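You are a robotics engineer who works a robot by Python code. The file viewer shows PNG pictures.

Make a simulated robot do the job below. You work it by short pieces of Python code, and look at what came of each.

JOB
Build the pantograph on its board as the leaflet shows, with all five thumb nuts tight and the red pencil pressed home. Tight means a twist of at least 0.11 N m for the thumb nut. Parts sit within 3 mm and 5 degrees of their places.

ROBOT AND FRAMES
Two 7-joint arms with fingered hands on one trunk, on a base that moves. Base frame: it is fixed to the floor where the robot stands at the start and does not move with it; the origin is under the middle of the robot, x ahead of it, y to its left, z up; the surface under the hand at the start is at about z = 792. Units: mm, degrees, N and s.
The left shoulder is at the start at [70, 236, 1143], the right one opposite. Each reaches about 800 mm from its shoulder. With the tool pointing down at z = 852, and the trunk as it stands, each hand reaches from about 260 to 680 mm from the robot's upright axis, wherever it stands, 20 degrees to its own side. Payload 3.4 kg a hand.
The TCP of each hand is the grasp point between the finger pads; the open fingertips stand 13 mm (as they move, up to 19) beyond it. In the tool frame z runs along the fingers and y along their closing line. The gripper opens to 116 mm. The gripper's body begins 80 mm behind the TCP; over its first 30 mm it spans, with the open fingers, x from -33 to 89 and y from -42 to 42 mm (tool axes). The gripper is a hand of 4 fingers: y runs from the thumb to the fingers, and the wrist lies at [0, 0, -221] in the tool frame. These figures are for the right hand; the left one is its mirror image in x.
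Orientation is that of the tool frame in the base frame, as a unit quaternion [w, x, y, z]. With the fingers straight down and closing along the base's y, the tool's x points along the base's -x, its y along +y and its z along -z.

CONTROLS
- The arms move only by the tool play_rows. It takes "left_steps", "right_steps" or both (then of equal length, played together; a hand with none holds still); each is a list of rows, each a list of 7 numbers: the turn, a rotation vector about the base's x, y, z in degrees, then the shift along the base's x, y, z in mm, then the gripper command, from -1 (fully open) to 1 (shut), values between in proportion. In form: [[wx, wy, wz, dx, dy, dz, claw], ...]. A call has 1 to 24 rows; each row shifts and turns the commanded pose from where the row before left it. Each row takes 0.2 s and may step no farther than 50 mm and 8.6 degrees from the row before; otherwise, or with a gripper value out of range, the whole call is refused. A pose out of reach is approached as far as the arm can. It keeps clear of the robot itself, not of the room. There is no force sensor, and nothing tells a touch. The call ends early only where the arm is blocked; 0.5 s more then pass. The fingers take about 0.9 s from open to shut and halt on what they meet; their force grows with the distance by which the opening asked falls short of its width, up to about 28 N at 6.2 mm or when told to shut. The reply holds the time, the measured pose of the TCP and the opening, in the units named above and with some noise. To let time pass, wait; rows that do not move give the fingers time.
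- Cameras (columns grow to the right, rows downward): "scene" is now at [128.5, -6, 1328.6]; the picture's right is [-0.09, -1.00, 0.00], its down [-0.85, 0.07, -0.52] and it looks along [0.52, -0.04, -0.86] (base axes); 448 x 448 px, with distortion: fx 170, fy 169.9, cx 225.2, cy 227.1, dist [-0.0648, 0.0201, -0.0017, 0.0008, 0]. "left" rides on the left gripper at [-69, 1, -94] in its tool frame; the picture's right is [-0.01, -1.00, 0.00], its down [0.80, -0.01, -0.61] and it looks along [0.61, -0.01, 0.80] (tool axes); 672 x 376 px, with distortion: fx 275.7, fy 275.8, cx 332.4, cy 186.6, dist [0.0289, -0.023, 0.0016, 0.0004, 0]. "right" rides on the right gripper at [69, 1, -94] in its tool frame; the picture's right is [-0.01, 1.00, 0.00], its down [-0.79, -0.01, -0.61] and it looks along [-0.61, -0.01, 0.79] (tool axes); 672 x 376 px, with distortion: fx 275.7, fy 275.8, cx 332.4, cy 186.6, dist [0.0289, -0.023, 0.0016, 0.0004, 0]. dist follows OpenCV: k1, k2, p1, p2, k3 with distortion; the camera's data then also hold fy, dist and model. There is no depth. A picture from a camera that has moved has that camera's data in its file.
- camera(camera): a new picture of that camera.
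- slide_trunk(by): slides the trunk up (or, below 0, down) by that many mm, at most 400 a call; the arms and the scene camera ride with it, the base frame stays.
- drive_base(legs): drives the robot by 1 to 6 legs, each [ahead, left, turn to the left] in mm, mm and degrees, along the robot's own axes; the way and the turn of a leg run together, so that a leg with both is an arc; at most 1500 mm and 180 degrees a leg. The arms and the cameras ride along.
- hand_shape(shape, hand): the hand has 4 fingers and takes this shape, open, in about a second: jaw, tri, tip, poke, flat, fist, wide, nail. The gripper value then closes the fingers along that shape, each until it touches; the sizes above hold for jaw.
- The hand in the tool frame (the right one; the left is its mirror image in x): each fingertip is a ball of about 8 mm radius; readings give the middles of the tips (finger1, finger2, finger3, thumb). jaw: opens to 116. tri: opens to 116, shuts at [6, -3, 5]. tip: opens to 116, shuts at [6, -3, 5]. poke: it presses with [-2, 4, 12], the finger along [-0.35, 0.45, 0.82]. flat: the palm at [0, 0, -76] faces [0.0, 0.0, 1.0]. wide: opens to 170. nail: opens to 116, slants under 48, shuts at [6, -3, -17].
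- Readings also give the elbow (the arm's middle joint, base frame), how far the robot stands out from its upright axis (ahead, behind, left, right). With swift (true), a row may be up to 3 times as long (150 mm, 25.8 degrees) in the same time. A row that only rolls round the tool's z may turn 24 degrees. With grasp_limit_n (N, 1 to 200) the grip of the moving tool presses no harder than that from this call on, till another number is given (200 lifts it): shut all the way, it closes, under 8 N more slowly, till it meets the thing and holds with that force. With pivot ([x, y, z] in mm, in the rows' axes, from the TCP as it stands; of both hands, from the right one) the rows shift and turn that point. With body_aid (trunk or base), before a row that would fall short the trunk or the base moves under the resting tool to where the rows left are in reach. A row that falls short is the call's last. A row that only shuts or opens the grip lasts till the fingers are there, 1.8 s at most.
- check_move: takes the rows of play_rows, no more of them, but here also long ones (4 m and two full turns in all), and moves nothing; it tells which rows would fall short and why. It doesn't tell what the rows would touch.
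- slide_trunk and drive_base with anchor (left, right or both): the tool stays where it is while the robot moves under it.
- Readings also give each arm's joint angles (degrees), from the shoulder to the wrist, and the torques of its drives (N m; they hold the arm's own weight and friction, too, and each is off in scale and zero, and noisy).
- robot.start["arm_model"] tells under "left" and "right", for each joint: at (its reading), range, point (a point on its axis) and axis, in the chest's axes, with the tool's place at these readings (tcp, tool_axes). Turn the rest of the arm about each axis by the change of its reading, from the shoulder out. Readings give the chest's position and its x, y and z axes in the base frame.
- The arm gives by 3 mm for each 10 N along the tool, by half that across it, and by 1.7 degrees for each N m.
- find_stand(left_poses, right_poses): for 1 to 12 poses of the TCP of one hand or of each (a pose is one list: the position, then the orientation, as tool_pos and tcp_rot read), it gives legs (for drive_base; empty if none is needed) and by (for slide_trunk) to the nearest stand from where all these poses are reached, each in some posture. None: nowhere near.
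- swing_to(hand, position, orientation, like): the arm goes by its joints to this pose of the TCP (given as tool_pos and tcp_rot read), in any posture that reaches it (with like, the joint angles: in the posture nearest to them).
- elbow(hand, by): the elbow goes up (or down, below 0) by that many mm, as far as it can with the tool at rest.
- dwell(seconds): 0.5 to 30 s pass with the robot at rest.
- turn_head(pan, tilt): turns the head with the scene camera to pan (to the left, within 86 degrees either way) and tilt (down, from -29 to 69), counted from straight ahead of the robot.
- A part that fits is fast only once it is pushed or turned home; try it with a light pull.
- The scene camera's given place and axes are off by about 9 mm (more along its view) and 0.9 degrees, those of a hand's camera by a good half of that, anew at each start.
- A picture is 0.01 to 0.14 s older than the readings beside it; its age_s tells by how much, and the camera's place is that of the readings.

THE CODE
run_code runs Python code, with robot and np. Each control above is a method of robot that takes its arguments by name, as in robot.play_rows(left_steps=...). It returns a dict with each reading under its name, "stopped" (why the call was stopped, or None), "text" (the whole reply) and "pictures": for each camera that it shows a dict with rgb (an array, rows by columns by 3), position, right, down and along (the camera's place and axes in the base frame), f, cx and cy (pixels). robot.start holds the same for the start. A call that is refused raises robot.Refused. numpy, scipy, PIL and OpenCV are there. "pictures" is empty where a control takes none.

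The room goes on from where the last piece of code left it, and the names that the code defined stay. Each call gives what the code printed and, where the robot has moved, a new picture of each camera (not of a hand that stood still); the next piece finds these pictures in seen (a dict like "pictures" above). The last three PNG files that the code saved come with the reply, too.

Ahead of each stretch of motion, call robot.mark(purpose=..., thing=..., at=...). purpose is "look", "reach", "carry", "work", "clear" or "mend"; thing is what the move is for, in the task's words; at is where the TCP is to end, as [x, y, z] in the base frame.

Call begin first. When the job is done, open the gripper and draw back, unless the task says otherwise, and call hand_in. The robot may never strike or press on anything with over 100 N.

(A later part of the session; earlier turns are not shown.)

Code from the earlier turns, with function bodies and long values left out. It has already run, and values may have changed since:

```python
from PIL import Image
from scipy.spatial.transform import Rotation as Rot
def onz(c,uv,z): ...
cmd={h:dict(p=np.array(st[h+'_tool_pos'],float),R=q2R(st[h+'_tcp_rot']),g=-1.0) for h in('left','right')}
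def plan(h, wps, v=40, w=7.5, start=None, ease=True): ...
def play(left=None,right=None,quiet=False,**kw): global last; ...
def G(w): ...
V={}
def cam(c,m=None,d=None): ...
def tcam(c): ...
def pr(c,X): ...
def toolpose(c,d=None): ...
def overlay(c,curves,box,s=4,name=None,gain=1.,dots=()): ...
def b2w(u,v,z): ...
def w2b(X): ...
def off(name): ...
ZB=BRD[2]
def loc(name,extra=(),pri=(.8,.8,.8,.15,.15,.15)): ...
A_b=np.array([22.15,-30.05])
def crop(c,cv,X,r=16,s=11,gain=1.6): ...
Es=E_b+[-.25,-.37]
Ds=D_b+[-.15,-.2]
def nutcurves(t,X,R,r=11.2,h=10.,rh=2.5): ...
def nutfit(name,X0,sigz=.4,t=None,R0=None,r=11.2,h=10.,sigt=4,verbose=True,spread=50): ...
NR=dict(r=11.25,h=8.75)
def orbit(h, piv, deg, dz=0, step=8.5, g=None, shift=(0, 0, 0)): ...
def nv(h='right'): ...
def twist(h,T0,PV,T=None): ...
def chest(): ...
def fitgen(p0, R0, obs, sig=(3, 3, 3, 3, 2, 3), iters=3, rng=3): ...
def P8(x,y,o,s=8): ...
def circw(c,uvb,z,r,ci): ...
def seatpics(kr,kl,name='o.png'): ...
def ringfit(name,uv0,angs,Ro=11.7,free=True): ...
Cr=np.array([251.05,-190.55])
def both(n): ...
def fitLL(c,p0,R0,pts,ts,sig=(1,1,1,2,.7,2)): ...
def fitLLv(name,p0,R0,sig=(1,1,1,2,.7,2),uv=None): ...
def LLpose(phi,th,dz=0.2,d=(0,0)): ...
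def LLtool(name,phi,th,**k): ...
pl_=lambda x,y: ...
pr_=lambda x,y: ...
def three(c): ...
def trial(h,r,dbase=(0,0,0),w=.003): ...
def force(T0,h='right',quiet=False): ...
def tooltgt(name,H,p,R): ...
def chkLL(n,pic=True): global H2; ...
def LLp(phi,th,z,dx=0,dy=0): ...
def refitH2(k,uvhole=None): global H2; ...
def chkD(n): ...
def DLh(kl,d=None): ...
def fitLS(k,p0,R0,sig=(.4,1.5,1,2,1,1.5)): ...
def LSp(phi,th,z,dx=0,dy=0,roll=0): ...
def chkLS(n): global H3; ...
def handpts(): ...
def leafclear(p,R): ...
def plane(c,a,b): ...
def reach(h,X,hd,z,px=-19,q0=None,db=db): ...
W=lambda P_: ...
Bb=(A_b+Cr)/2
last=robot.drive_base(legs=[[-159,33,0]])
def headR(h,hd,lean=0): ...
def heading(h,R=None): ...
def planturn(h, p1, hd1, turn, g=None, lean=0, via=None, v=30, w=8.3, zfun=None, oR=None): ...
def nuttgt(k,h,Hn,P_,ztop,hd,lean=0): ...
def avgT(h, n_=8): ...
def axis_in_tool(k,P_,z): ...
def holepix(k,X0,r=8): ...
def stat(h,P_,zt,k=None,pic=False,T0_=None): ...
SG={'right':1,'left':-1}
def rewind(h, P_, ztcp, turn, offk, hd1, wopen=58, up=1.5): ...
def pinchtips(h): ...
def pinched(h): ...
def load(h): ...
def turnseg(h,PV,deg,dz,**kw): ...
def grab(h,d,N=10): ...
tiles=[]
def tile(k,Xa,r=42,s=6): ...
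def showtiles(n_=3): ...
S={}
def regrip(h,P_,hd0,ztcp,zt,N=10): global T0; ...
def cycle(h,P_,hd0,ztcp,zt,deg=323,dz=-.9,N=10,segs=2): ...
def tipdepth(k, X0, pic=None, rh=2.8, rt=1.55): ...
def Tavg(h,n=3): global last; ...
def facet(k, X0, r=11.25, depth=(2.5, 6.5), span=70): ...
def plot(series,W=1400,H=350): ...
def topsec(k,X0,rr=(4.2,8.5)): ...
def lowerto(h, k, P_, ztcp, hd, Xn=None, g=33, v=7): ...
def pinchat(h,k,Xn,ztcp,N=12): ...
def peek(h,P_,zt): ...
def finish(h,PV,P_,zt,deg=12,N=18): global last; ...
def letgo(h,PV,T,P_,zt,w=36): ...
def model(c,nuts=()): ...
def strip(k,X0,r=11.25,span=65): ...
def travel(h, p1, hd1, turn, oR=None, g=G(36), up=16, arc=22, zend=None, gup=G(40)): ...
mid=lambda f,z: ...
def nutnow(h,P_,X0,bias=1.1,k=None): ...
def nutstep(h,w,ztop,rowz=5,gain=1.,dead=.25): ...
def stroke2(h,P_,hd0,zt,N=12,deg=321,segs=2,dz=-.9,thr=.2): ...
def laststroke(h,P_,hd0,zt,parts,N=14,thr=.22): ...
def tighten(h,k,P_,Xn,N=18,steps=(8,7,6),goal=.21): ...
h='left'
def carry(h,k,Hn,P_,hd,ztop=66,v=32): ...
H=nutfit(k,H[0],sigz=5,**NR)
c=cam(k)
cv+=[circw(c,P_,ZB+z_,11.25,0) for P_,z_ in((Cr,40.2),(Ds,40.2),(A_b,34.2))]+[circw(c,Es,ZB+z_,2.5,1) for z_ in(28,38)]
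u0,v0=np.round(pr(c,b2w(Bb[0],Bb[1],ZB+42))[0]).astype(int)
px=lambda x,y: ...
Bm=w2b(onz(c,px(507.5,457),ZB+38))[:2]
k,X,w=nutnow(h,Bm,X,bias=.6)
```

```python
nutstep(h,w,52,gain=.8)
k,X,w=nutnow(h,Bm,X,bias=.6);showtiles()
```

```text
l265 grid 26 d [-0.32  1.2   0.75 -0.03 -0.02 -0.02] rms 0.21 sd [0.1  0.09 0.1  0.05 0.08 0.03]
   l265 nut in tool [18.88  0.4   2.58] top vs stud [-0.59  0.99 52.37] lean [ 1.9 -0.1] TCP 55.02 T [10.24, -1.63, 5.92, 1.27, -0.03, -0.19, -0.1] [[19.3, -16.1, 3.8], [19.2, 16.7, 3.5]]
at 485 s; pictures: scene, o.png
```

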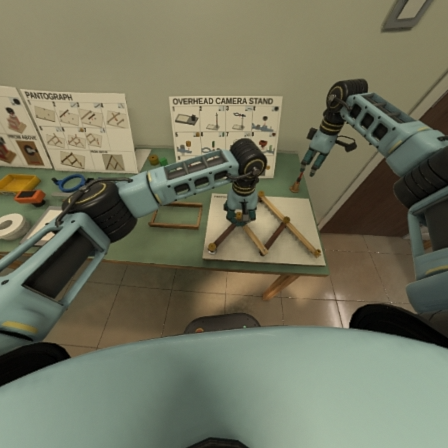

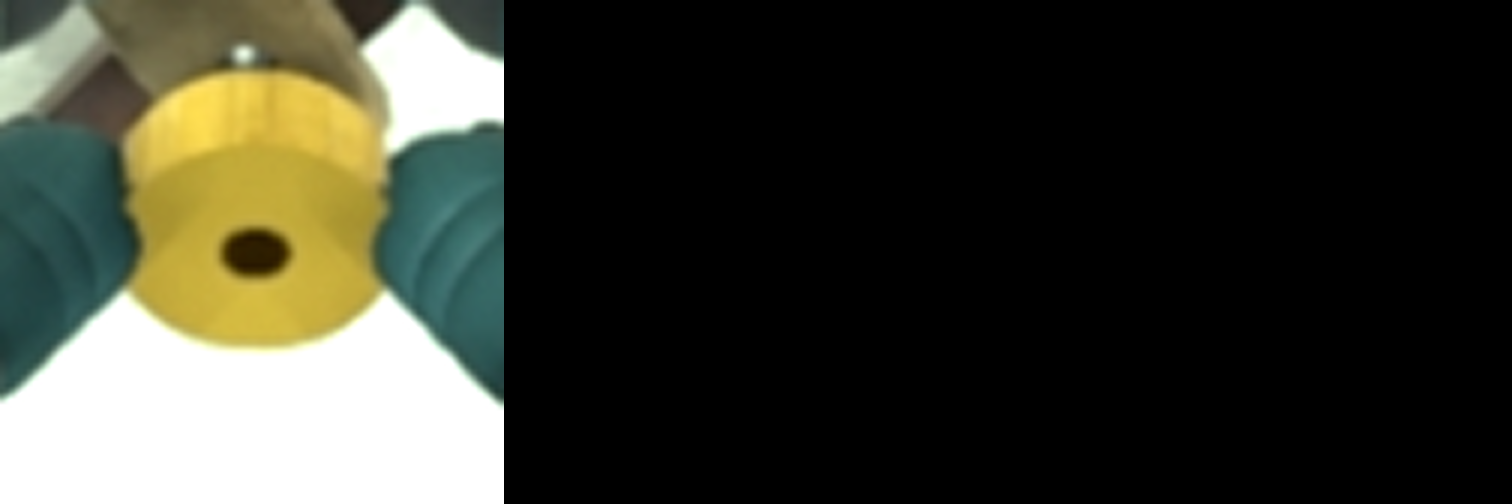

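```python
T0=np.array(last[h+'_joint torques']);Xp=X.copy()
w[0]+=.3
for zt_ in(50.6,47.6,44.8):
    nutstep(h,w,zt_,rowz=1.7,gain={50.6:1.,47.6:.6,44.8:0}[zt_],dead=.5)
    k,X,w=nutnow(h,Bm,X,bias=.7);f=load(h);print('    F',f[:3].round(1))
    if X[2]<Xp[2]-1 or w[2]>zt_+2 or abs(f[2])>5 or np.hypot(*w[:2])>1.4: break
showtiles()
```

```text
l266 grid 27 d [-0.19  1.19  0.87  0.06  0.02 -0.01] rms 0.22 sd [0.09 0.09 0.1  0.04 0.08 0.03]
   l266 nut in tool [18.93  0.39  2.62] top vs stud [-0.12  0.01 50.42] lean [ 2.1 -0.1] TCP 53.10 T [10.21, -1.62, 5.87, 1.42, -0.03, -0.17, -0.04] [[19.3, -16.1, 3.8], [19.2, 16.7, 3.5]]
    F [ 0.9 -0.6 -0. ]
l267 grid 31 d [ 0.47  1.25 -0.55  0.05  0.03 -0.02] rms 0.23 sd [0.09 0.08 0.09 0.04 0.07 0.03]
   l267 nut in tool [18.89  0.39  2.55] top vs stud [ 0.08 -0.69 47.92] lean [ 2.2 -0.3] TCP 50.51 T [10.2, -0.87, 5.88, 1.57, -0.01, -0.16, -0.08] [[19.3, -16.1, 3.8], [19.2, 16.7, 3.5]]
    F [ 2.3 -3.8 -0.1]
l268 grid 27 d [-0.    0.92  0.31  0.05 -0.05 -0.04] rms 0.24 sd [0.08 0.09 0.1  0.04 0.07 0.03]
   l268 nut in tool [19.15  0.39  2.84] top vs stud [ 0.11 -1.07 44.48] lean [ 1.1 -0.2] TCP 47.36 T [10.24, -1.65, 5.83, 1.37, -0.02, -0.23, -0.09] [[19.3, -16.1, 3.8], [19.2, 16.7, 3.5]]
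    F [ 0.5 -0.3  0.1]
at 487 s; pictures: scene, left, o.png
```

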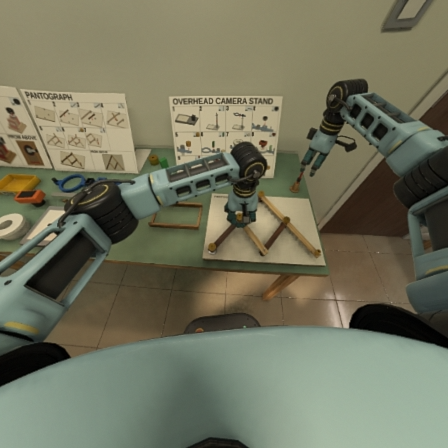

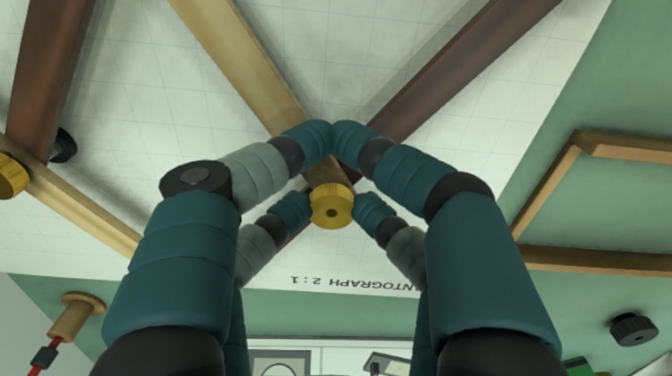

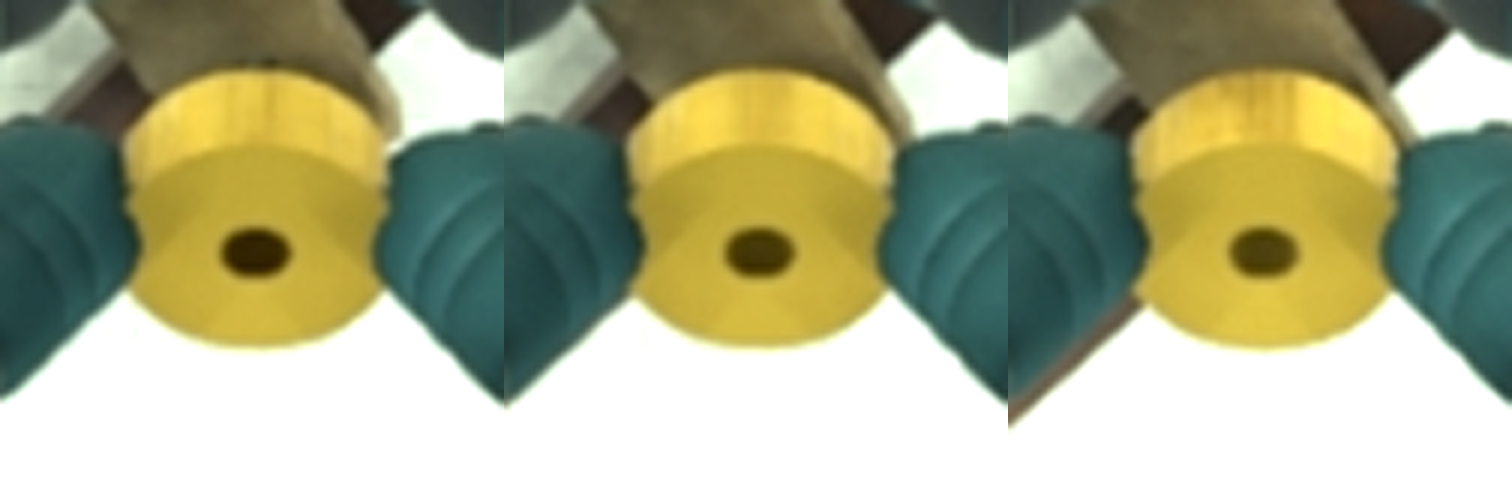

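```python
kfree=k
nutstep(h,w,41.9,rowz=1.4,gain=.5)
k,X,w=nutnow(h,Bm,X,bias=.7);f=load(h);print('    F',f[:3].round(1),tipdepth(k,X),last['left_joint angles'])
showtiles()
```

```text
l269 grid 27 d [-1.22  0.85  0.5   0.05 -0.02 -0.  ] rms 0.24 sd [0.08 0.08 0.09 0.04 0.07 0.03]
   l269 nut in tool [19.37  0.42  2.88] top vs stud [ 0.61 -0.25 42.39] lean [ 0.5 -0.3] TCP 45.31 T [10.02, -1.49, 5.55, 1.16, -0.04, -0.13, -0.06] [[19.3, -16.1, 3.8], [19.2, 16.7, 3.5]]
    F [ 0.1 -0.1  0.8] (4.7, array([331.11, 213.01]), (8.2, 11.6), array([19.42,  0.4 ,  2.88])) [74.4, -3.1, -82.1, 73.6, -107.6, 93.8, 159.9]
at 488 s; pictures: scene, o.png
```

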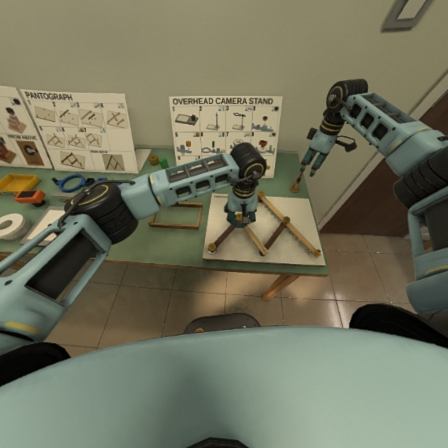

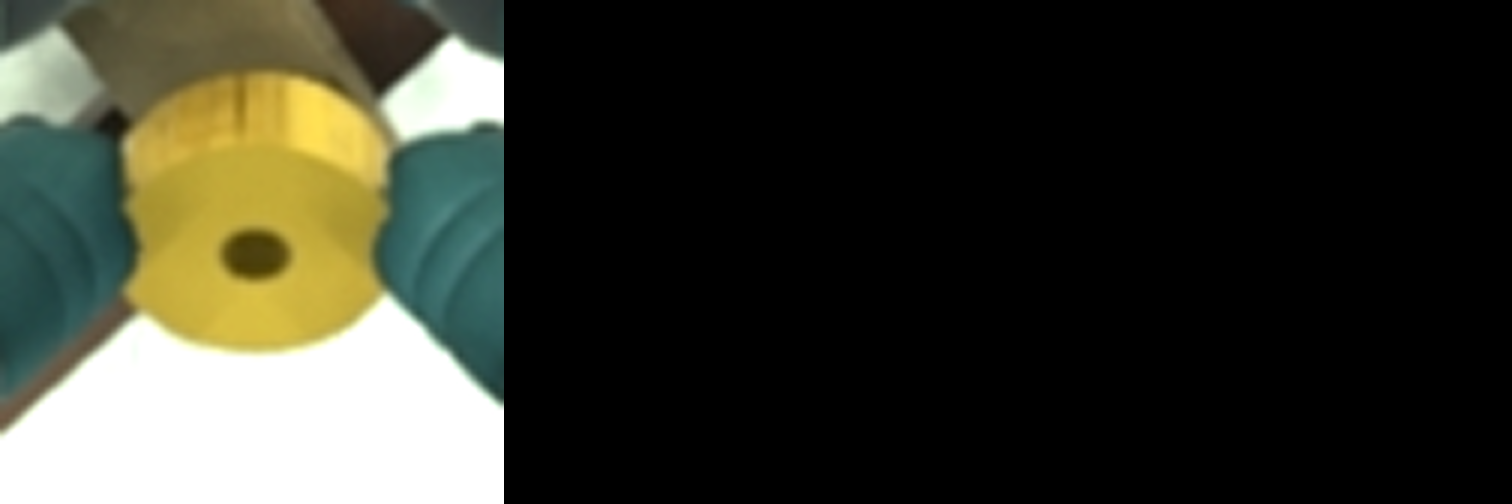

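```python
robot.mark(purpose='work',thing='thumb nut',at=[float(x) for x in last['left_tool_pos']])
PV=np.array([X[0]-.2,X[1],0.]);zt_=42.5
for dz_ in(-1.0,-.35,-.35):
    ok=turnseg(h,PV,107,dz_);zt_-=.24;k,z=peek(h,Bm,zt_)
    if not ok: break
showtiles()
```

```text
seg hd 68 J7 49 z 43.8 Fz 1.1 dT567 [ 0.21  0.29 -0.01] [[19.3, -16.1, 3.8], [19.0, 16.2, 4.0]] ok
l270 grid 26 d [-0.32  0.17  0.13  0.06  0.01  0.03] rms 0.32 sd [0.1  0.08 0.1  0.08 0.08 0.04]
    l270 top 42.67 TCP 44.06 axis [19.  -0.   1.8] hole [331.78 214.5 ] [19.4  0.1  1.8] tip 4.6 T567 [0.18, 0.1, -0.11]
  seg hd -39 J7 -60 z 43.6 Fz 1.0 dT567 [-0.09 -0.02  0.01] [[19.3, -16.1, 3.8], [19.0, 16.2, 4.0]] ok
l271 grid 34 d [-0.73  0.79  0.14 -0.04  0.1  -0.02] rms 0.28 sd [0.07 0.08 0.07 0.07 0.06 0.02]
    l271 top 42.41 TCP 44.00 axis [19.1  0.4  2.1] hole [331.5  214.19] [19.4  0.2  2.1] tip 4.5 T567 [-0.12, -0.21, -0.09]
  seg hd -146 J7 -160 z 43.3 Fz 0.7 dT567 [0.09 0.15 0.  ] [[19.3, -16.1, 3.8], [19.0, 16.2, 4.0]] ok
l272 grid 31 d [-0.8   0.74  0.37  0.01  0.03 -0.01] rms 0.23 sd [0.08 0.1  0.07 0.07 0.06 0.03]
    l272 top 41.88 TCP 43.58 axis [19.2  0.4  1.9] hole [331.5  214.15] [19.2  0.2  1.9] tip 4.3 T567 [0.06, -0.04, -0.1]
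at 497 s; pictures: scene, left, o.png
```

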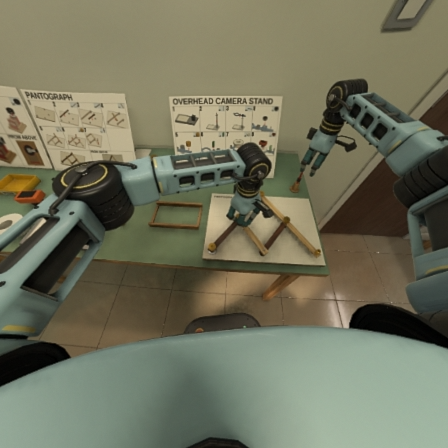

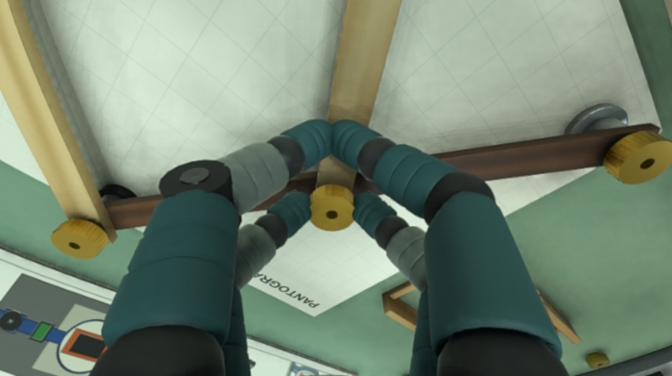

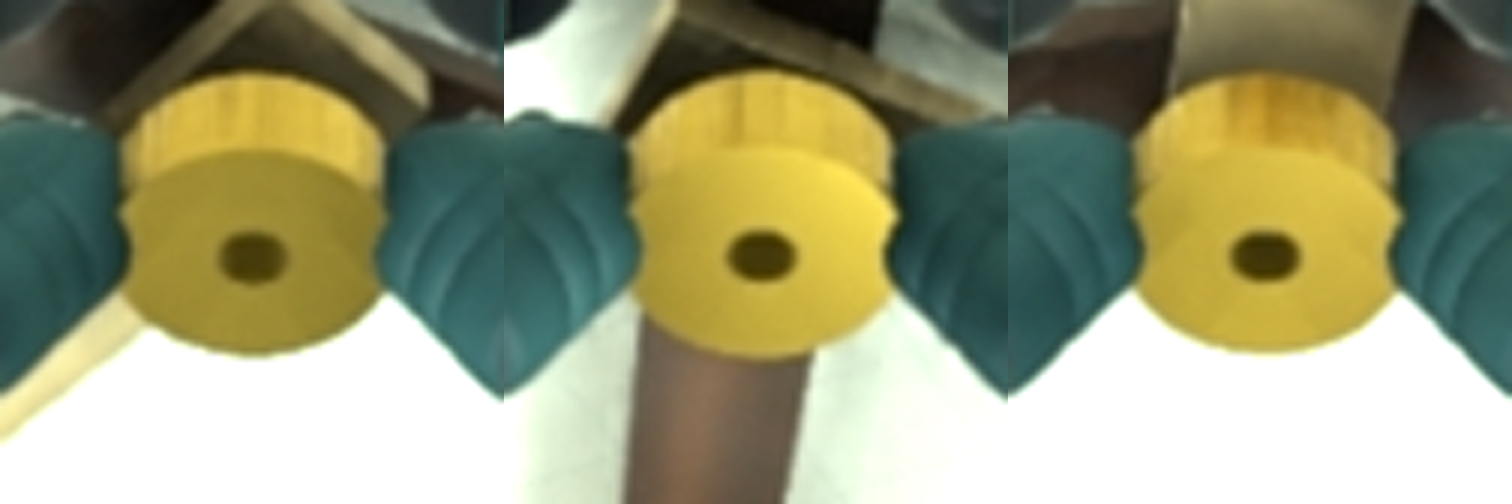

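```python
S['off']=off(kfree);tiles.clear()
PV=stroke2(h,Bm,175,41.9,dz=-1.2)
showtiles()
```

```text
l273 grid 23 d [-0.01 -0.53 -0.13 -0.01  0.08 -0.1 ] rms 0.23 sd [0.09 0.09 0.1  0.05 0.07 0.03]
l273 hd 175 J7 160 axis in tool [19.41  0.64  2.64] hole px [330.7 213.4] top 41.93 side [-0.    0.04] TCP 44.58 
    F [0. 0. 0.] T [0.09, -0.08, -0.09] tips [[19.3, 25.4, 6.1], [18.6, -26.5, 4.9]]
  pinch [[19.7, -14.9, 5.7], [19.2, 17.9, 3.9]] z 43.5 ok
  seg hd 15 J7 -8 z 42.9 Fz -0.7 dT567 [ 0.53  0.28 -0.05] [[19.7, -14.9, 5.7], [18.9, 16.9, 3.8]] ok
l274 grid 26 d [ 0.39  0.27  0.26 -0.   -0.06 -0.04] rms 0.27 sd [0.08 0.08 0.11 0.04 0.08 0.02]
    l274 top 43.19 TCP 43.49 axis [20.2  1.3  2.1] hole [329.98 217.78] [21.8  0.9  2.1] tip 4.45 T567 [0.62, 0.2, -0.14]
  seg hd -146 J7 -160 z 44.1 Fz -0.2 dT567 [-1.11 -0.19 -0.04] [[19.7, -14.9, 5.7], [18.9, 16.9, 3.8]] ok
l275 grid 30 d [-0.23  1.17 -0.84 -0.02 -0.02  0.1 ] rms 0.24 sd [0.08 0.1  0.07 0.07 0.06 0.03]
    l275 top 43.70 TCP 43.44 axis [19.8  0.9  2.3] hole [330.06 217.86] [22.   0.9  2.3] tip 3.6 T567 [-1.02, -0.27, -0.13]
at 513 s; pictures: scene, o.png
```

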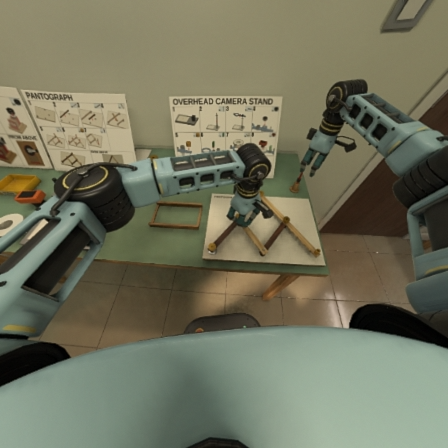

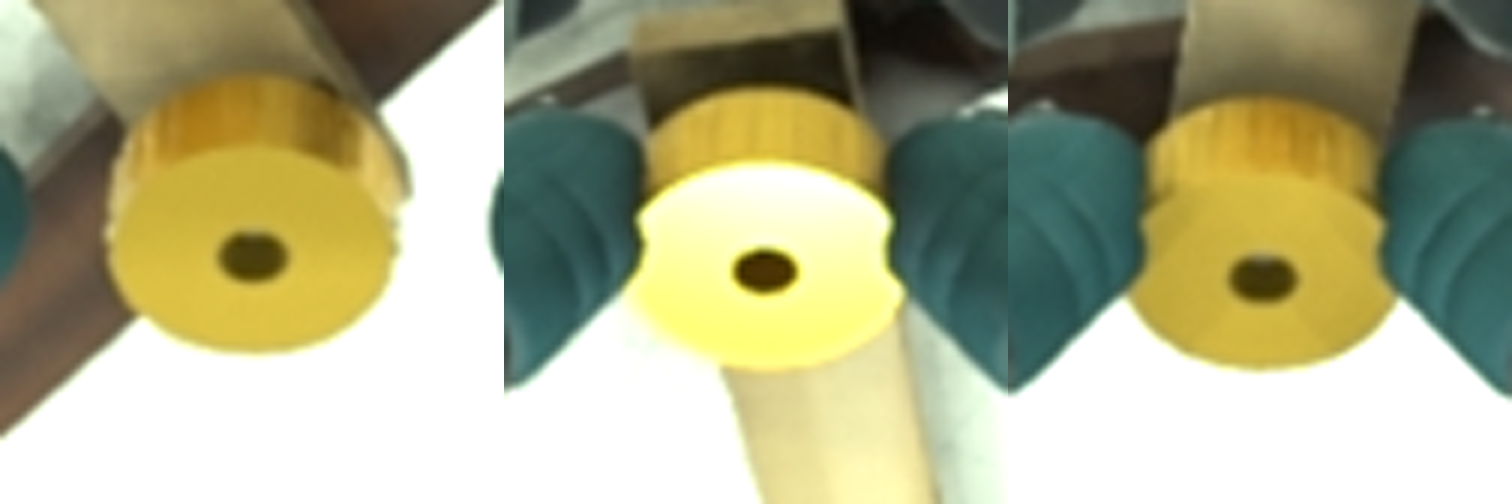

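```python
def regrip(h,P_,hd0,ztcp,zt,N=10,px=18.1):
    global T0
    turn=(hd0-heading(h))%360
    o,oR=S['off'];o=o+headR(h,hd0).apply([-(18.7-px)*SG[h],0,0])
    play(**{h:rewind(h,P_,ztcp+.1,turn,(o,oR),hd0)},quiet=True)
    if last['stopped']: return None
    T0=np.array(last[h+'_joint torques']);k,Xa,z,hp=stat(h,P_,zt);tile(k,Xa);S['off']=off(k);td=tipdepth(k,Xa);print('  tip',td[0],td[3].round(2));Xa=(Xa+td[3])/2
    tp,tR=toolpose(V[k]);ex=Xa[0]+px*SG[h];ey=Xa[1];ez=ztcp-(tp[2]-ZB)
    if abs(ex)>3.2 or abs(ey)>3 or abs(ez)>3 or abs(z-zt)>1.6: print('  CHECK',ex,ey,ez,z);return None
    d=np.zeros(3);PV=np.array([Xa[0],Xa[1],0.])
    if abs(ex)>.7: d+=tR.apply([ex*.85,0,0]);PV[0]-=ex*.85
    if abs(ey)>1.0: d+=tR.apply([0,ey*.8,0]);PV[1]-=ey*.8
    d[2]=ez if abs(ez)>.5 else 0
    if not grab(h,d,N): return None
    S['z']=z;return PV
PV=stroke2(h,Bm,175,41.2,N=10,dz=-1.2)
showtiles()
```

```text
l276 grid 25 d [-0.3   0.71  0.29 -0.03  0.12  0.01] rms 0.23 sd [0.08 0.09 0.1  0.04 0.07 0.03]
l276 hd 175 J7 159 axis in tool [17.66  0.22  2.64] hole px [332.4 212.5] top 42.54 side [-0.03  0.44] TCP 43.79 
    F [0. 0. 0.] T [0.09, -0.07, -0.1] tips [[19.2, 23.1, 3.7], [19.2, -21.8, 3.6]]
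  tip 3.2 [18.67 -0.2   2.64]
  pinch [[18.8, -16.5, 5.1], [19.1, 17.1, 4.1]] z 42.8 ok
  seg hd 15 J7 -8 z 41.9 Fz -1.2 dT567 [-0.08 -0.19  0.01] [[19.4, -16.5, 4.1], [19.1, 17.1, 4.1]] ok
l277 grid 28 d [-0.69  0.03 -0.03  0.01 -0.05 -0.04] rms 0.27 sd [0.08 0.08 0.1  0.04 0.07 0.02]
    l277 top 41.99 TCP 42.76 axis [18.2  1.2  2.1] hole [330.92 213.07] [18.7  0.5  2.1] tip 2.9 T567 [0.01, -0.26, -0.09]
  seg hd -146 J7 -160 z 41.6 Fz -0.6 dT567 [-0.02 -0.07 -0.02] [[19.4, -16.5, 4.1], [19.1, 17.1, 4.1]] ok
l278 grid 32 d [-0.27  1.66  0.35 -0.02  0.03  0.02] rms 0.24 sd [0.08 0.1  0.07 0.07 0.06 0.03]
    l278 top 41.50 TCP 42.81 axis [18.6 -0.5  2.5] hole [330.8  212.85] [18.9  0.5  2.5] tip 2.45 T567 [0.07, -0.14, -0.12]
at 532 s; pictures: scene, o.png
```

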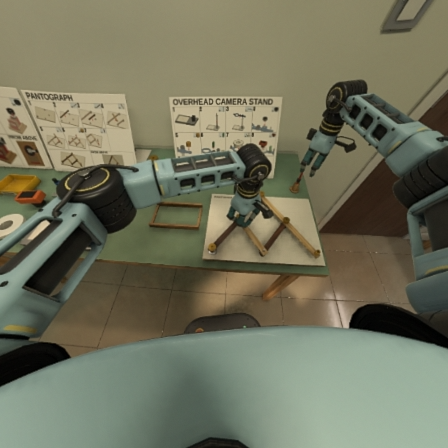

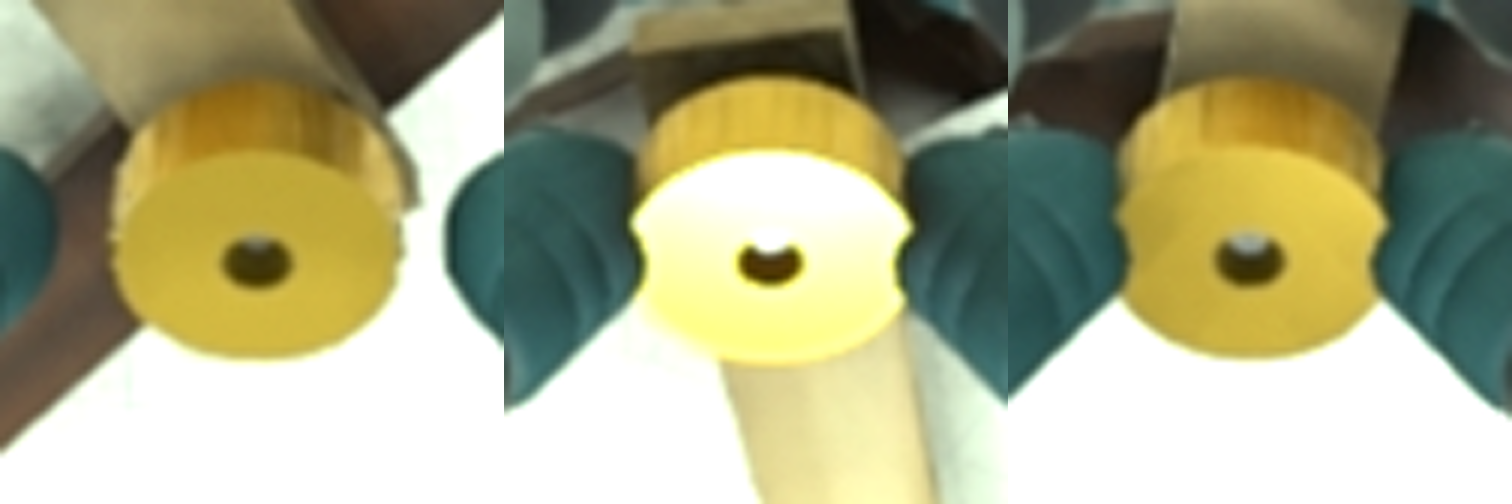

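```python
def runhome(h,P_,PV,steps,goal=.2,zt=40.3):
    ks=[];T=None
    for deg in steps:
        play(**{h:orbit(h,PV,-deg,dz=-deg/450)},quiet=True);T=np.array(last[h+'_joint torques']);tw=twist(h,T0,PV,T)
        if tw[3]>.1: T=Tavg(h,2);tw=twist(h,T0,PV,T)
        print('J7',last[h+'_joint angles'][6],'twist',tw.round(2),'T7 %.2f'%T[6]);ks.append(peek(h,P_,zt)[0])
        Xh=tipdepth(ks[-1],axis_in_tool(ks[-1],P_,zt+.5))[3]
        if tw[3]>goal or abs(T[6])>goal+.1 or not pinched(h) or np.hypot(T[4]-T0[4],T[5]-T0[5])>1.1 or abs(abs(Xh[0])-18.6)>2.4 or last['stopped']: break
    return T,ks
PV=regrip(h,Bm,54,42.5,40.8,16)
if PV is not None:
    T,ks=runhome(h,Bm,PV,[25.5]*7)
showtiles()
```

```text
l279 grid 25 d [ 0.69  0.69  0.14  0.03 -0.06  0.01] rms 0.29 sd [0.1  0.09 0.1  0.08 0.09 0.04]
l279 hd 54 J7 34 axis in tool [17.61  1.51  3.1 ] hole px [331.1 210. ] top 40.92 side [ 0.95 -0.48] TCP 44.02 
    F [0. 0. 0.] T [-0.05, -0.09, -0.01] tips [[19.1, 23.5, 4.8], [18.9, -23.4, 5.0]]
  tip 2.45 [17.1   0.52  3.1 ]
  pinch [[18.7, -15.9, 4.2], [19.1, 15.8, 4.2]] z 41.8 ok
J7 7.8 twist [ 0.47  0.04 -0.36  0.07] T7 -0.09
l280 grid 31 d [-0.13  0.44 -0.01  0.01  0.06 -0.03] rms 0.27 sd [0.08 0.06 0.1  0.03 0.07 0.02]
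    l280 top 41.90 TCP 42.66 axis [17.6 -0.5  2.3] hole [333.18 212.63] [18.6 -0.6  2.3] tip 2.6 T567 [0.1, -0.06, -0.06]
J7 -18.6 twist [ 0.79  0.28 -0.86  0.1 ] T7 -0.11
l281 grid 24 d [-0.23  0.53 -0.75  0.04  0.01 -0.04] rms 0.28 sd [0.07 0.1  0.1  0.06 0.07 0.03]
    l281 top 42.08 TCP 42.50 axis [17.3  0.2  2.1] hole [332.76 212.52] [18.4 -0.4  2.1] tip 2.45 T567 [0.2, -0.1, -0.11]
J7 -43.7 twist [ 1.77 -1.03  0.02  0.08] T7 -0.10
l282 grid 36 d [-0.4   0.14  0.61 -0.07 -0.04 -0.02] rms 0.26 sd [0.06 0.08 0.07 0.05 0.05 0.02]
    l282 top 41.62 TCP 42.37 axis [17.3 -0.3  1.9] hole [332.61 211.67] [17.7 -0.3  1.9] tip 2.2 T567 [0.26, 0.33, -0.07]
J7 -68.7 twist [0.91 0.33 0.13 0.07] T7 -0.07
l283 grid 31 d [-0.4  -0.16  0.1  -0.02 -0.03 -0.11] rms 0.28 sd [0.08 0.08 0.07 0.07 0.06 0.03]
    l283 top 41.49 TCP 42.50 axis [17.8  0.3  2.1] hole [332.45 212.16] [18.2 -0.2  2.1] tip 2.4 T567 [0.22, -0.12, -0.03]
J7 -92.8 twist [1.79 2.51 0.13 0.07] T7 -0.05
l284 grid 23 d [-0.17  0.04  0.46  0.04 -0.1  -0.07] rms 0.24 sd [0.12 0.08 0.1  0.08 0.09 0.04]
    l284 top 39.90 TCP 42.71 axis [17.   0.8  2.3] hole [332.47 208.61] [16.1 -0.2  2.3] tip 2.35 T567 [0.59, -0.51, -0.05]
at 548 s; pictures: scene, left, o.png
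```

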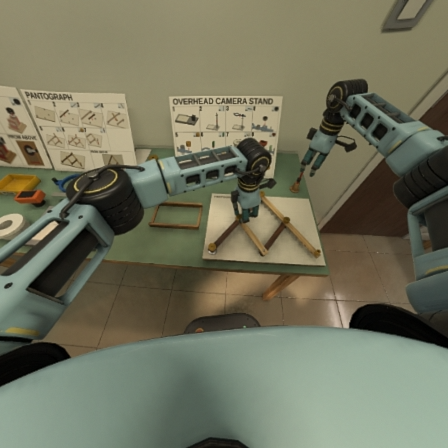

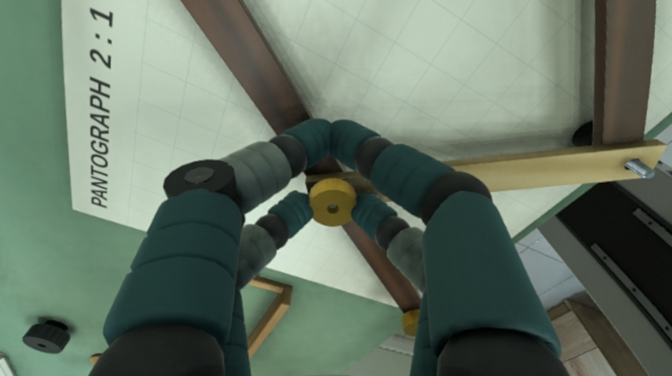

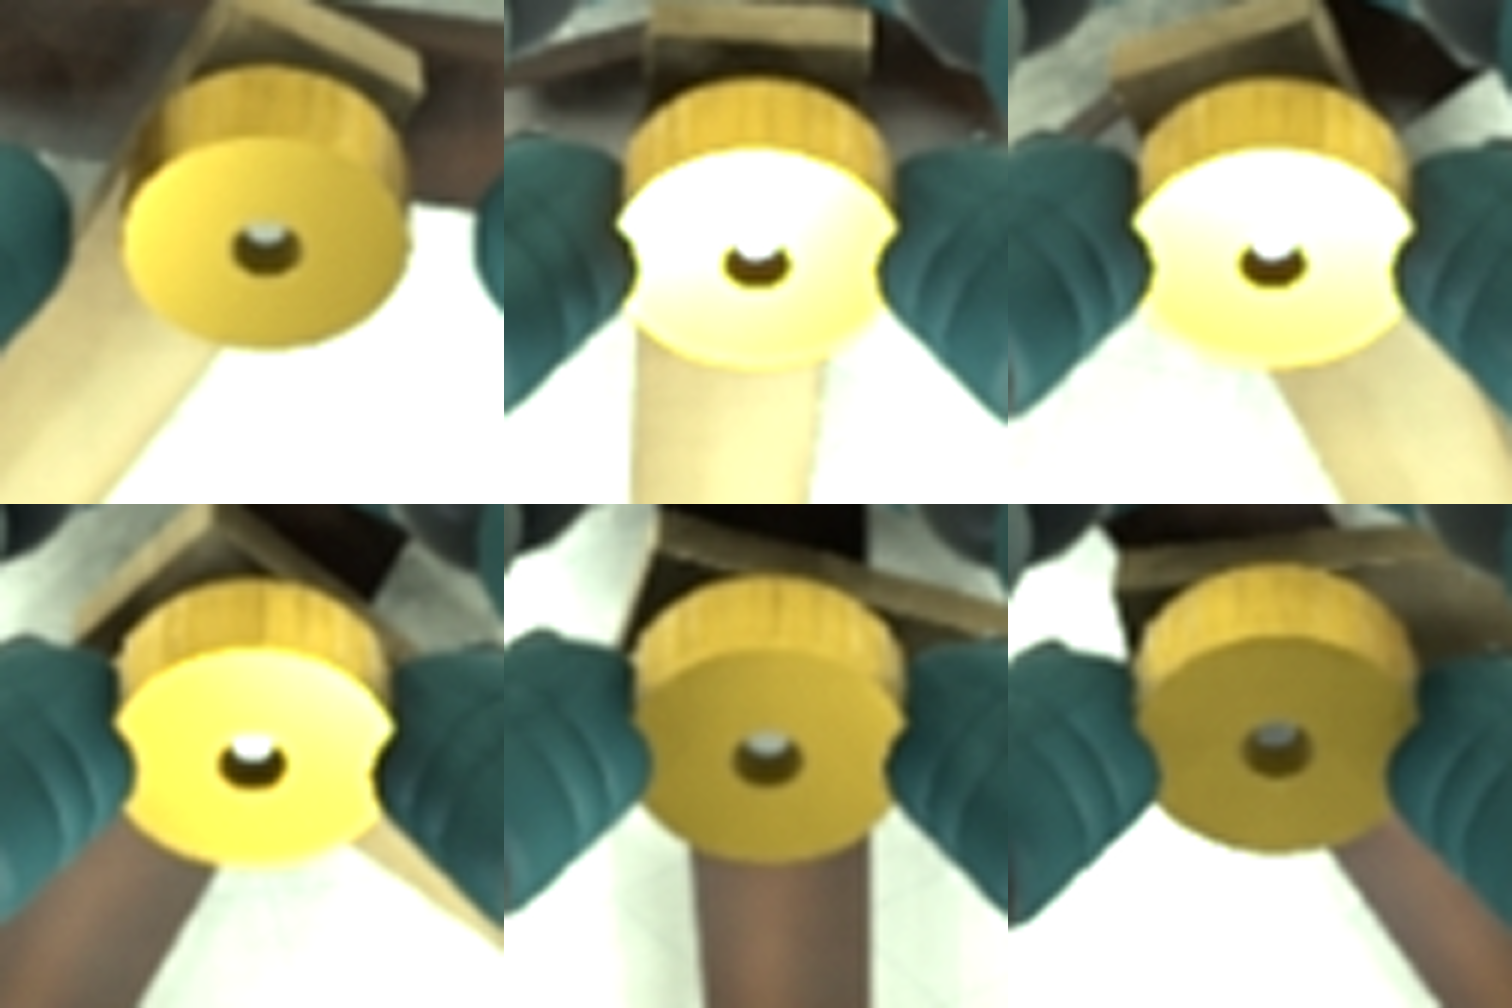

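```python
Image.fromarray(np.vstack([strip(k_,np.array([18,0,1.6])) for k_ in ['l279']+ks])).save('a.png');print(last['left_fingertips'],last['left_joint torques'],T0)
```

```text
[[-18.4, 6.3, 5.0], [19.1, 15.8, 4.2], [19.4, -16.1, 3.9], [-19.6, -3.7, 4.3]] [10.85, -1.5, 6.33, 1.34, 0.59, -0.51, -0.05] [11.26 -0.69  5.74  1.34 -0.05 -0.09 -0.01]
at 548 s; pictures: a.png
```

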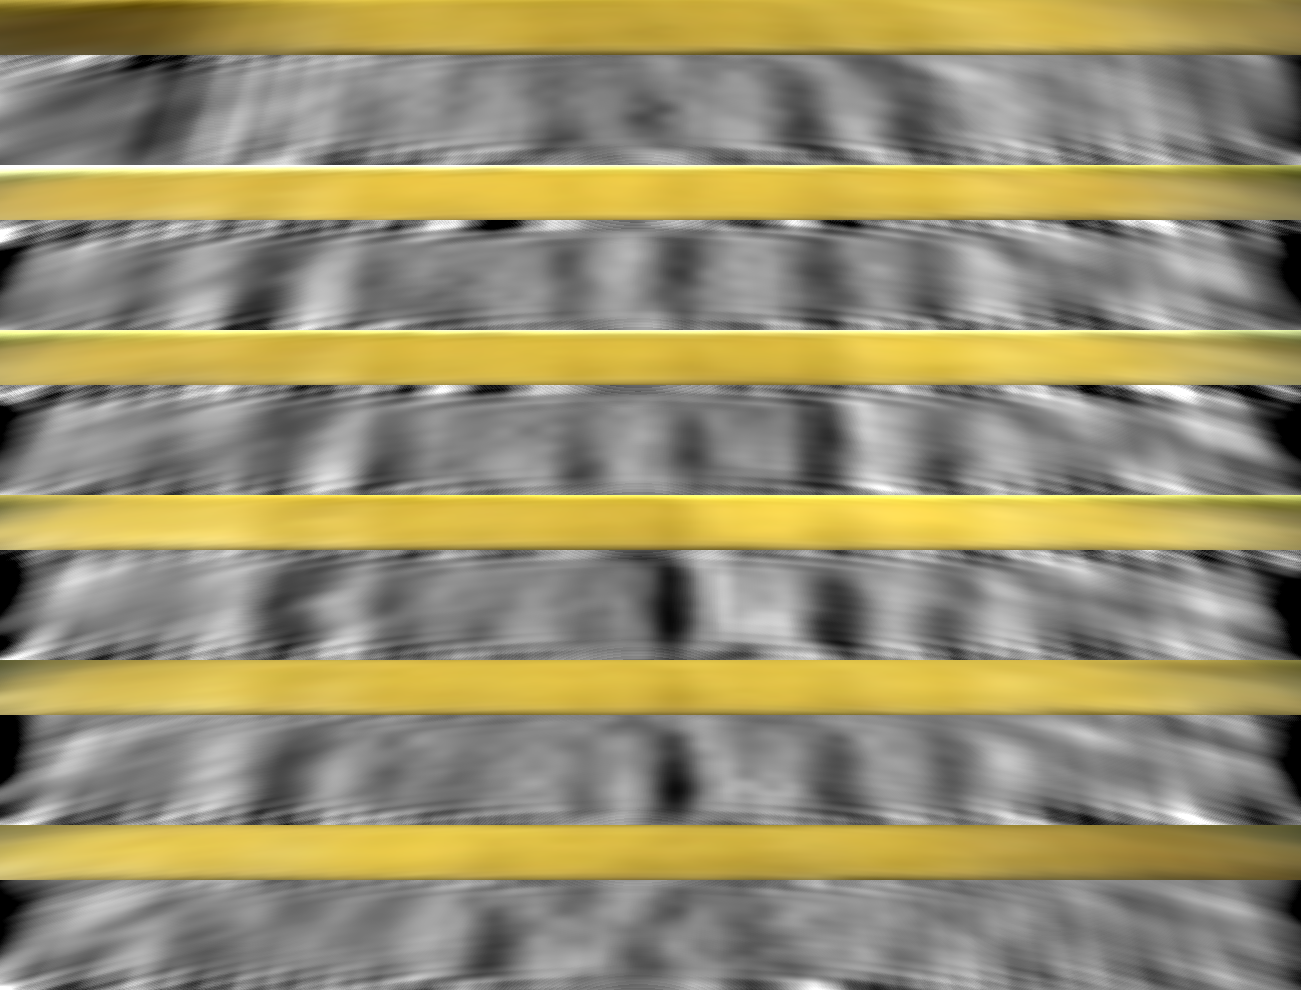

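```python
tiles.clear();T0[6]=-.085
sh=cmd[h]['R'].apply([-1.3,0,0]);sh[2]=0;ks=[ks[-1]]
for i,deg in enumerate((8,8,7,7)):
    play(left=orbit(h,PV,-deg,shift=sh if i==0 else(0,0,0)),quiet=True);T=Tavg(h,2);tw=twist(h,T0,PV,T);print('J7',last[h+'_joint angles'][6],'twist',tw.round(2),T[4:].round(2),pinchtips(h));ks.append(peek(h,Bm,40.6)[0])
    Xh=tipdepth(ks[-1],axis_in_tool(ks[-1],Bm,40.8))[3]
    if tw[3]>.21 or not pinched(h) or np.hypot(T[4]-T0[4],T[5]-T0[5])>1.2 or abs(abs(Xh[0])-18.6)>3: break
Image.fromarray(np.vstack([strip(k_,np.array([18,0,1.6])) for k_ in ks])).save('a.png');showtiles()
```

```text
J7 -100.3 twist [0.98 1.59 0.16 0.08] [ 0.32 -0.36 -0.15] [[19.4, -16.1, 3.9], [19.1, 15.8, 4.2]]
l285 grid 22 d [-0.48  0.6   0.06  0.03 -0.12 -0.06] rms 0.26 sd [0.12 0.08 0.11 0.08 0.09 0.04]
    l285 top 39.94 TCP 42.85 axis [18.3  0.7  2.1] hole [332.05 210.35] [17.  -0.   2.1] tip 2.2 T567 [0.3, -0.37, -0.13]
J7 -107.9 twist [2.61 2.12 0.31 0.1 ] [ 0.73 -0.38 -0.15] [[19.4, -16.1, 3.9], [19.1, 15.8, 4.2]]
l286 grid 17 d [-0.2   0.72 -0.12 -0.03  0.04 -0.04] rms 0.3 sd [0.11 0.09 0.12 0.1  0.08 0.04]
    l286 top 39.97 TCP 42.86 axis [19.1  0.7  2.2] hole [331.94 211.33] [17.7  0.   2.2] tip 2.05 T567 [0.71, -0.4, -0.14]
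J7 -114.2 twist [3.54 1.48 0.25 0.14] [ 0.88 -0.18 -0.18] [[19.4, -16.1, 3.9], [19.1, 15.8, 4.2]]
l287 grid 20 d [-0.21  0.42 -0.19  0.05 -0.03 -0.01] rms 0.28 sd [0.1  0.08 0.12 0.09 0.07 0.04]
    l287 top 39.98 TCP 43.06 axis [18.9  0.8  2.3] hole [331.51 210.96] [17.6  0.2  2.3] tip 2.15 T567 [0.86, -0.13, -0.17]
J7 -121.1 twist [ 3.35  5.34 -0.16  0.05] [ 1.1  -1.01 -0.11] [[19.0, -16.6, 2.7], [19.1, 15.8, 4.2]]
l288 grid 19 d [-0.46  1.51 -0.36 -0.06  0.01 -0.04] rms 0.29 sd [0.1  0.1  0.12 0.12 0.08 0.04]
    l288 top 39.73 TCP 43.14 axis [17.3  0.6  2.4] hole [331.55 207.73] [15.7  0.2  2.4] tip 1.65 T567 [1.16, -1.06, -0.1]
at 553 s; pictures: scene, left, a.png, o.png
```

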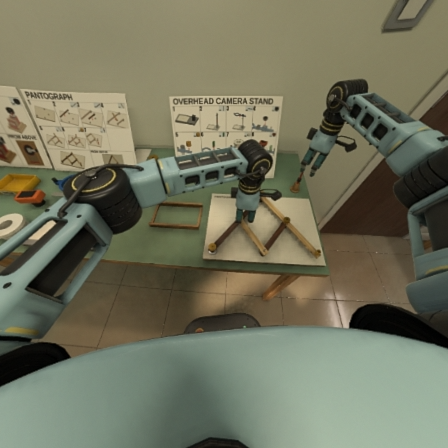

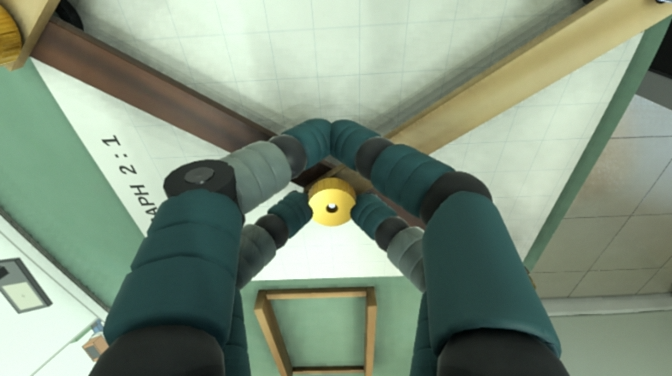

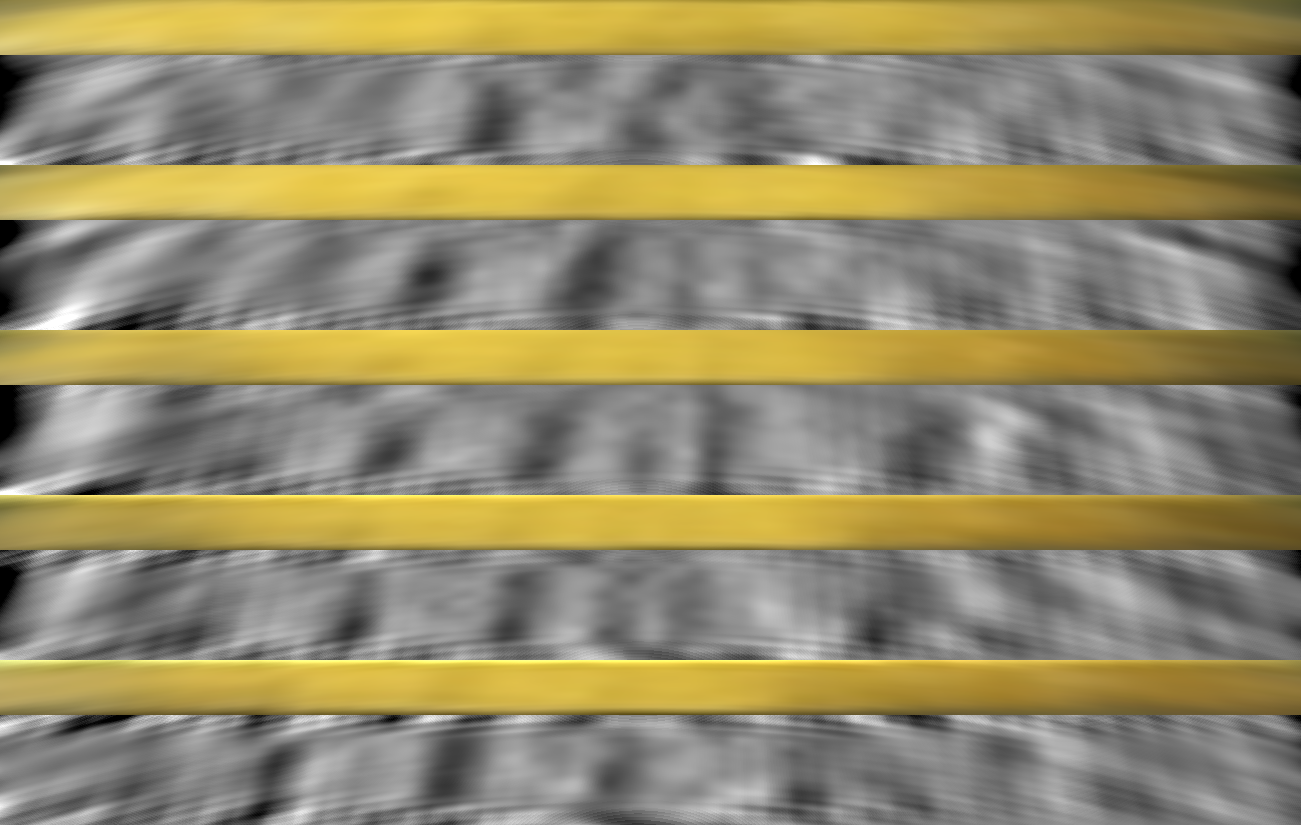

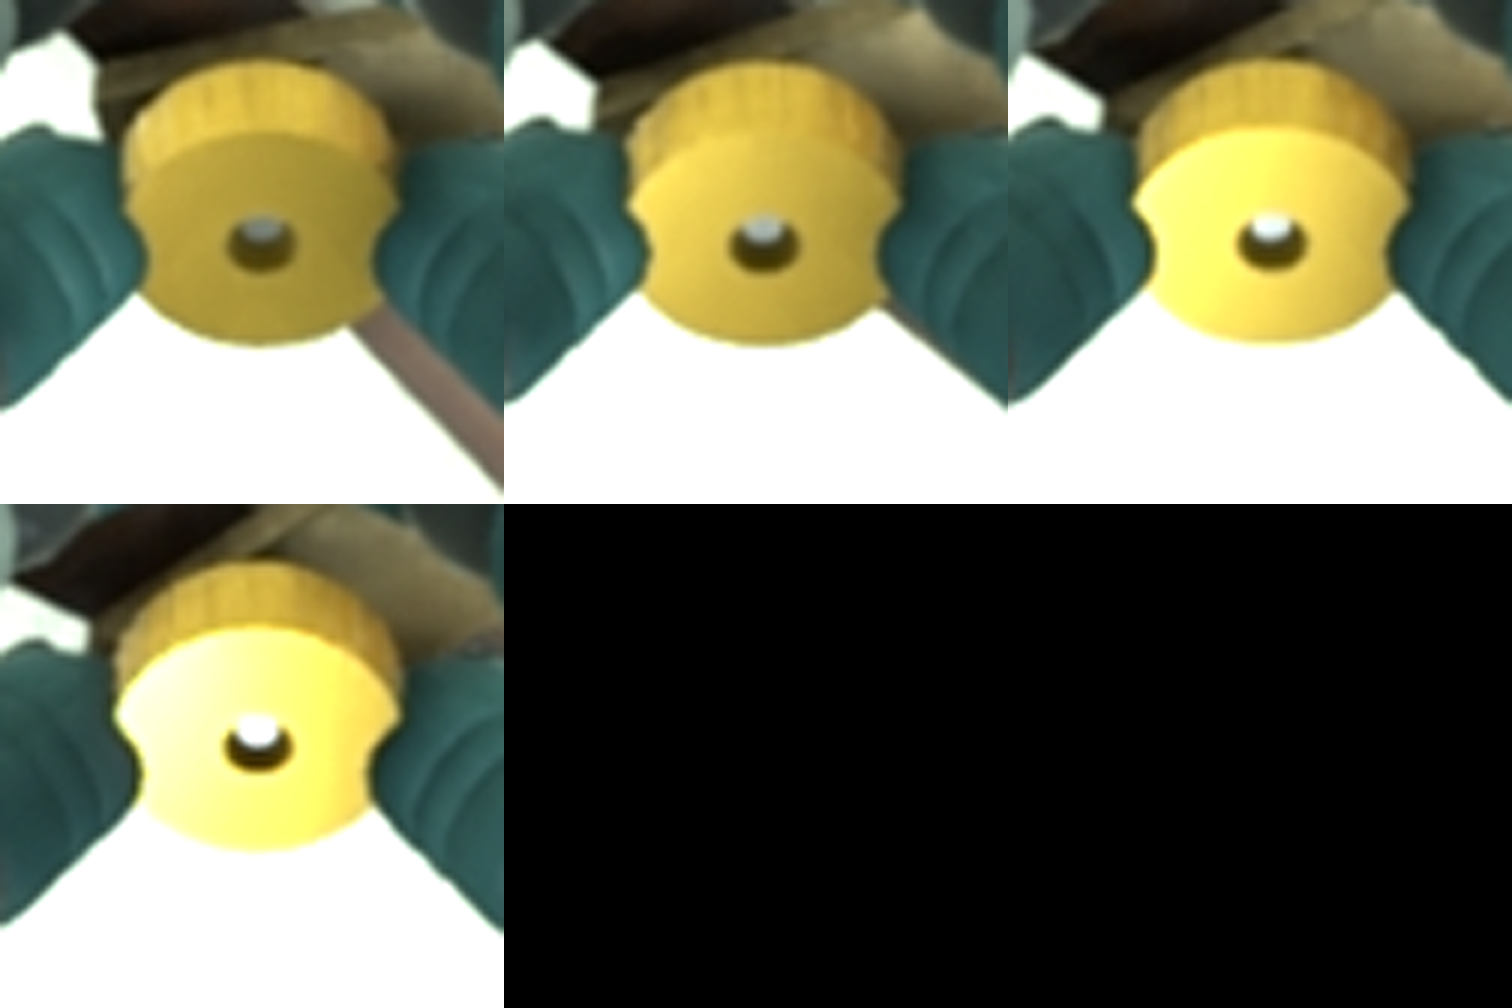

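```python
play(left=[[0,0,0,0,0,0,G(33)]],quiet=True);T0=Tavg(h,2);print(T0.round(2),last['left_fingertips']);tiles.clear()
k,z=peek(h,Bm,40.5);H=nutfit(k,[18,0,2],sigz=5,**NR);showtiles()
```

```text
[10.76 -0.61  5.82  0.66  0.04 -0.14 -0.04] [[-18.6, 24.4, 5.1], [19.1, 23.9, 5.3], [18.8, -25.3, 4.2], [-19.5, -25.6, 5.0]]
l289 grid 19 d [-0.51  0.88  0.44  0.06 -0.02  0.  ] rms 0.27 sd [0.11 0.08 0.14 0.09 0.09 0.04]
    l289 top 40.56 TCP 43.30 axis [19.1  0.9  2.6] hole [329.69 211.81] [18.4  1.1  2.6] tip 2.25 T567 [0.06, -0.14, -0.03]
l289 nut [17.86  1.05  1.91] tilt [-0.5  -0.08] n 17 16 17 rms 0.17 mean 0.01
at 555 s; pictures: scene, left, o.png
```

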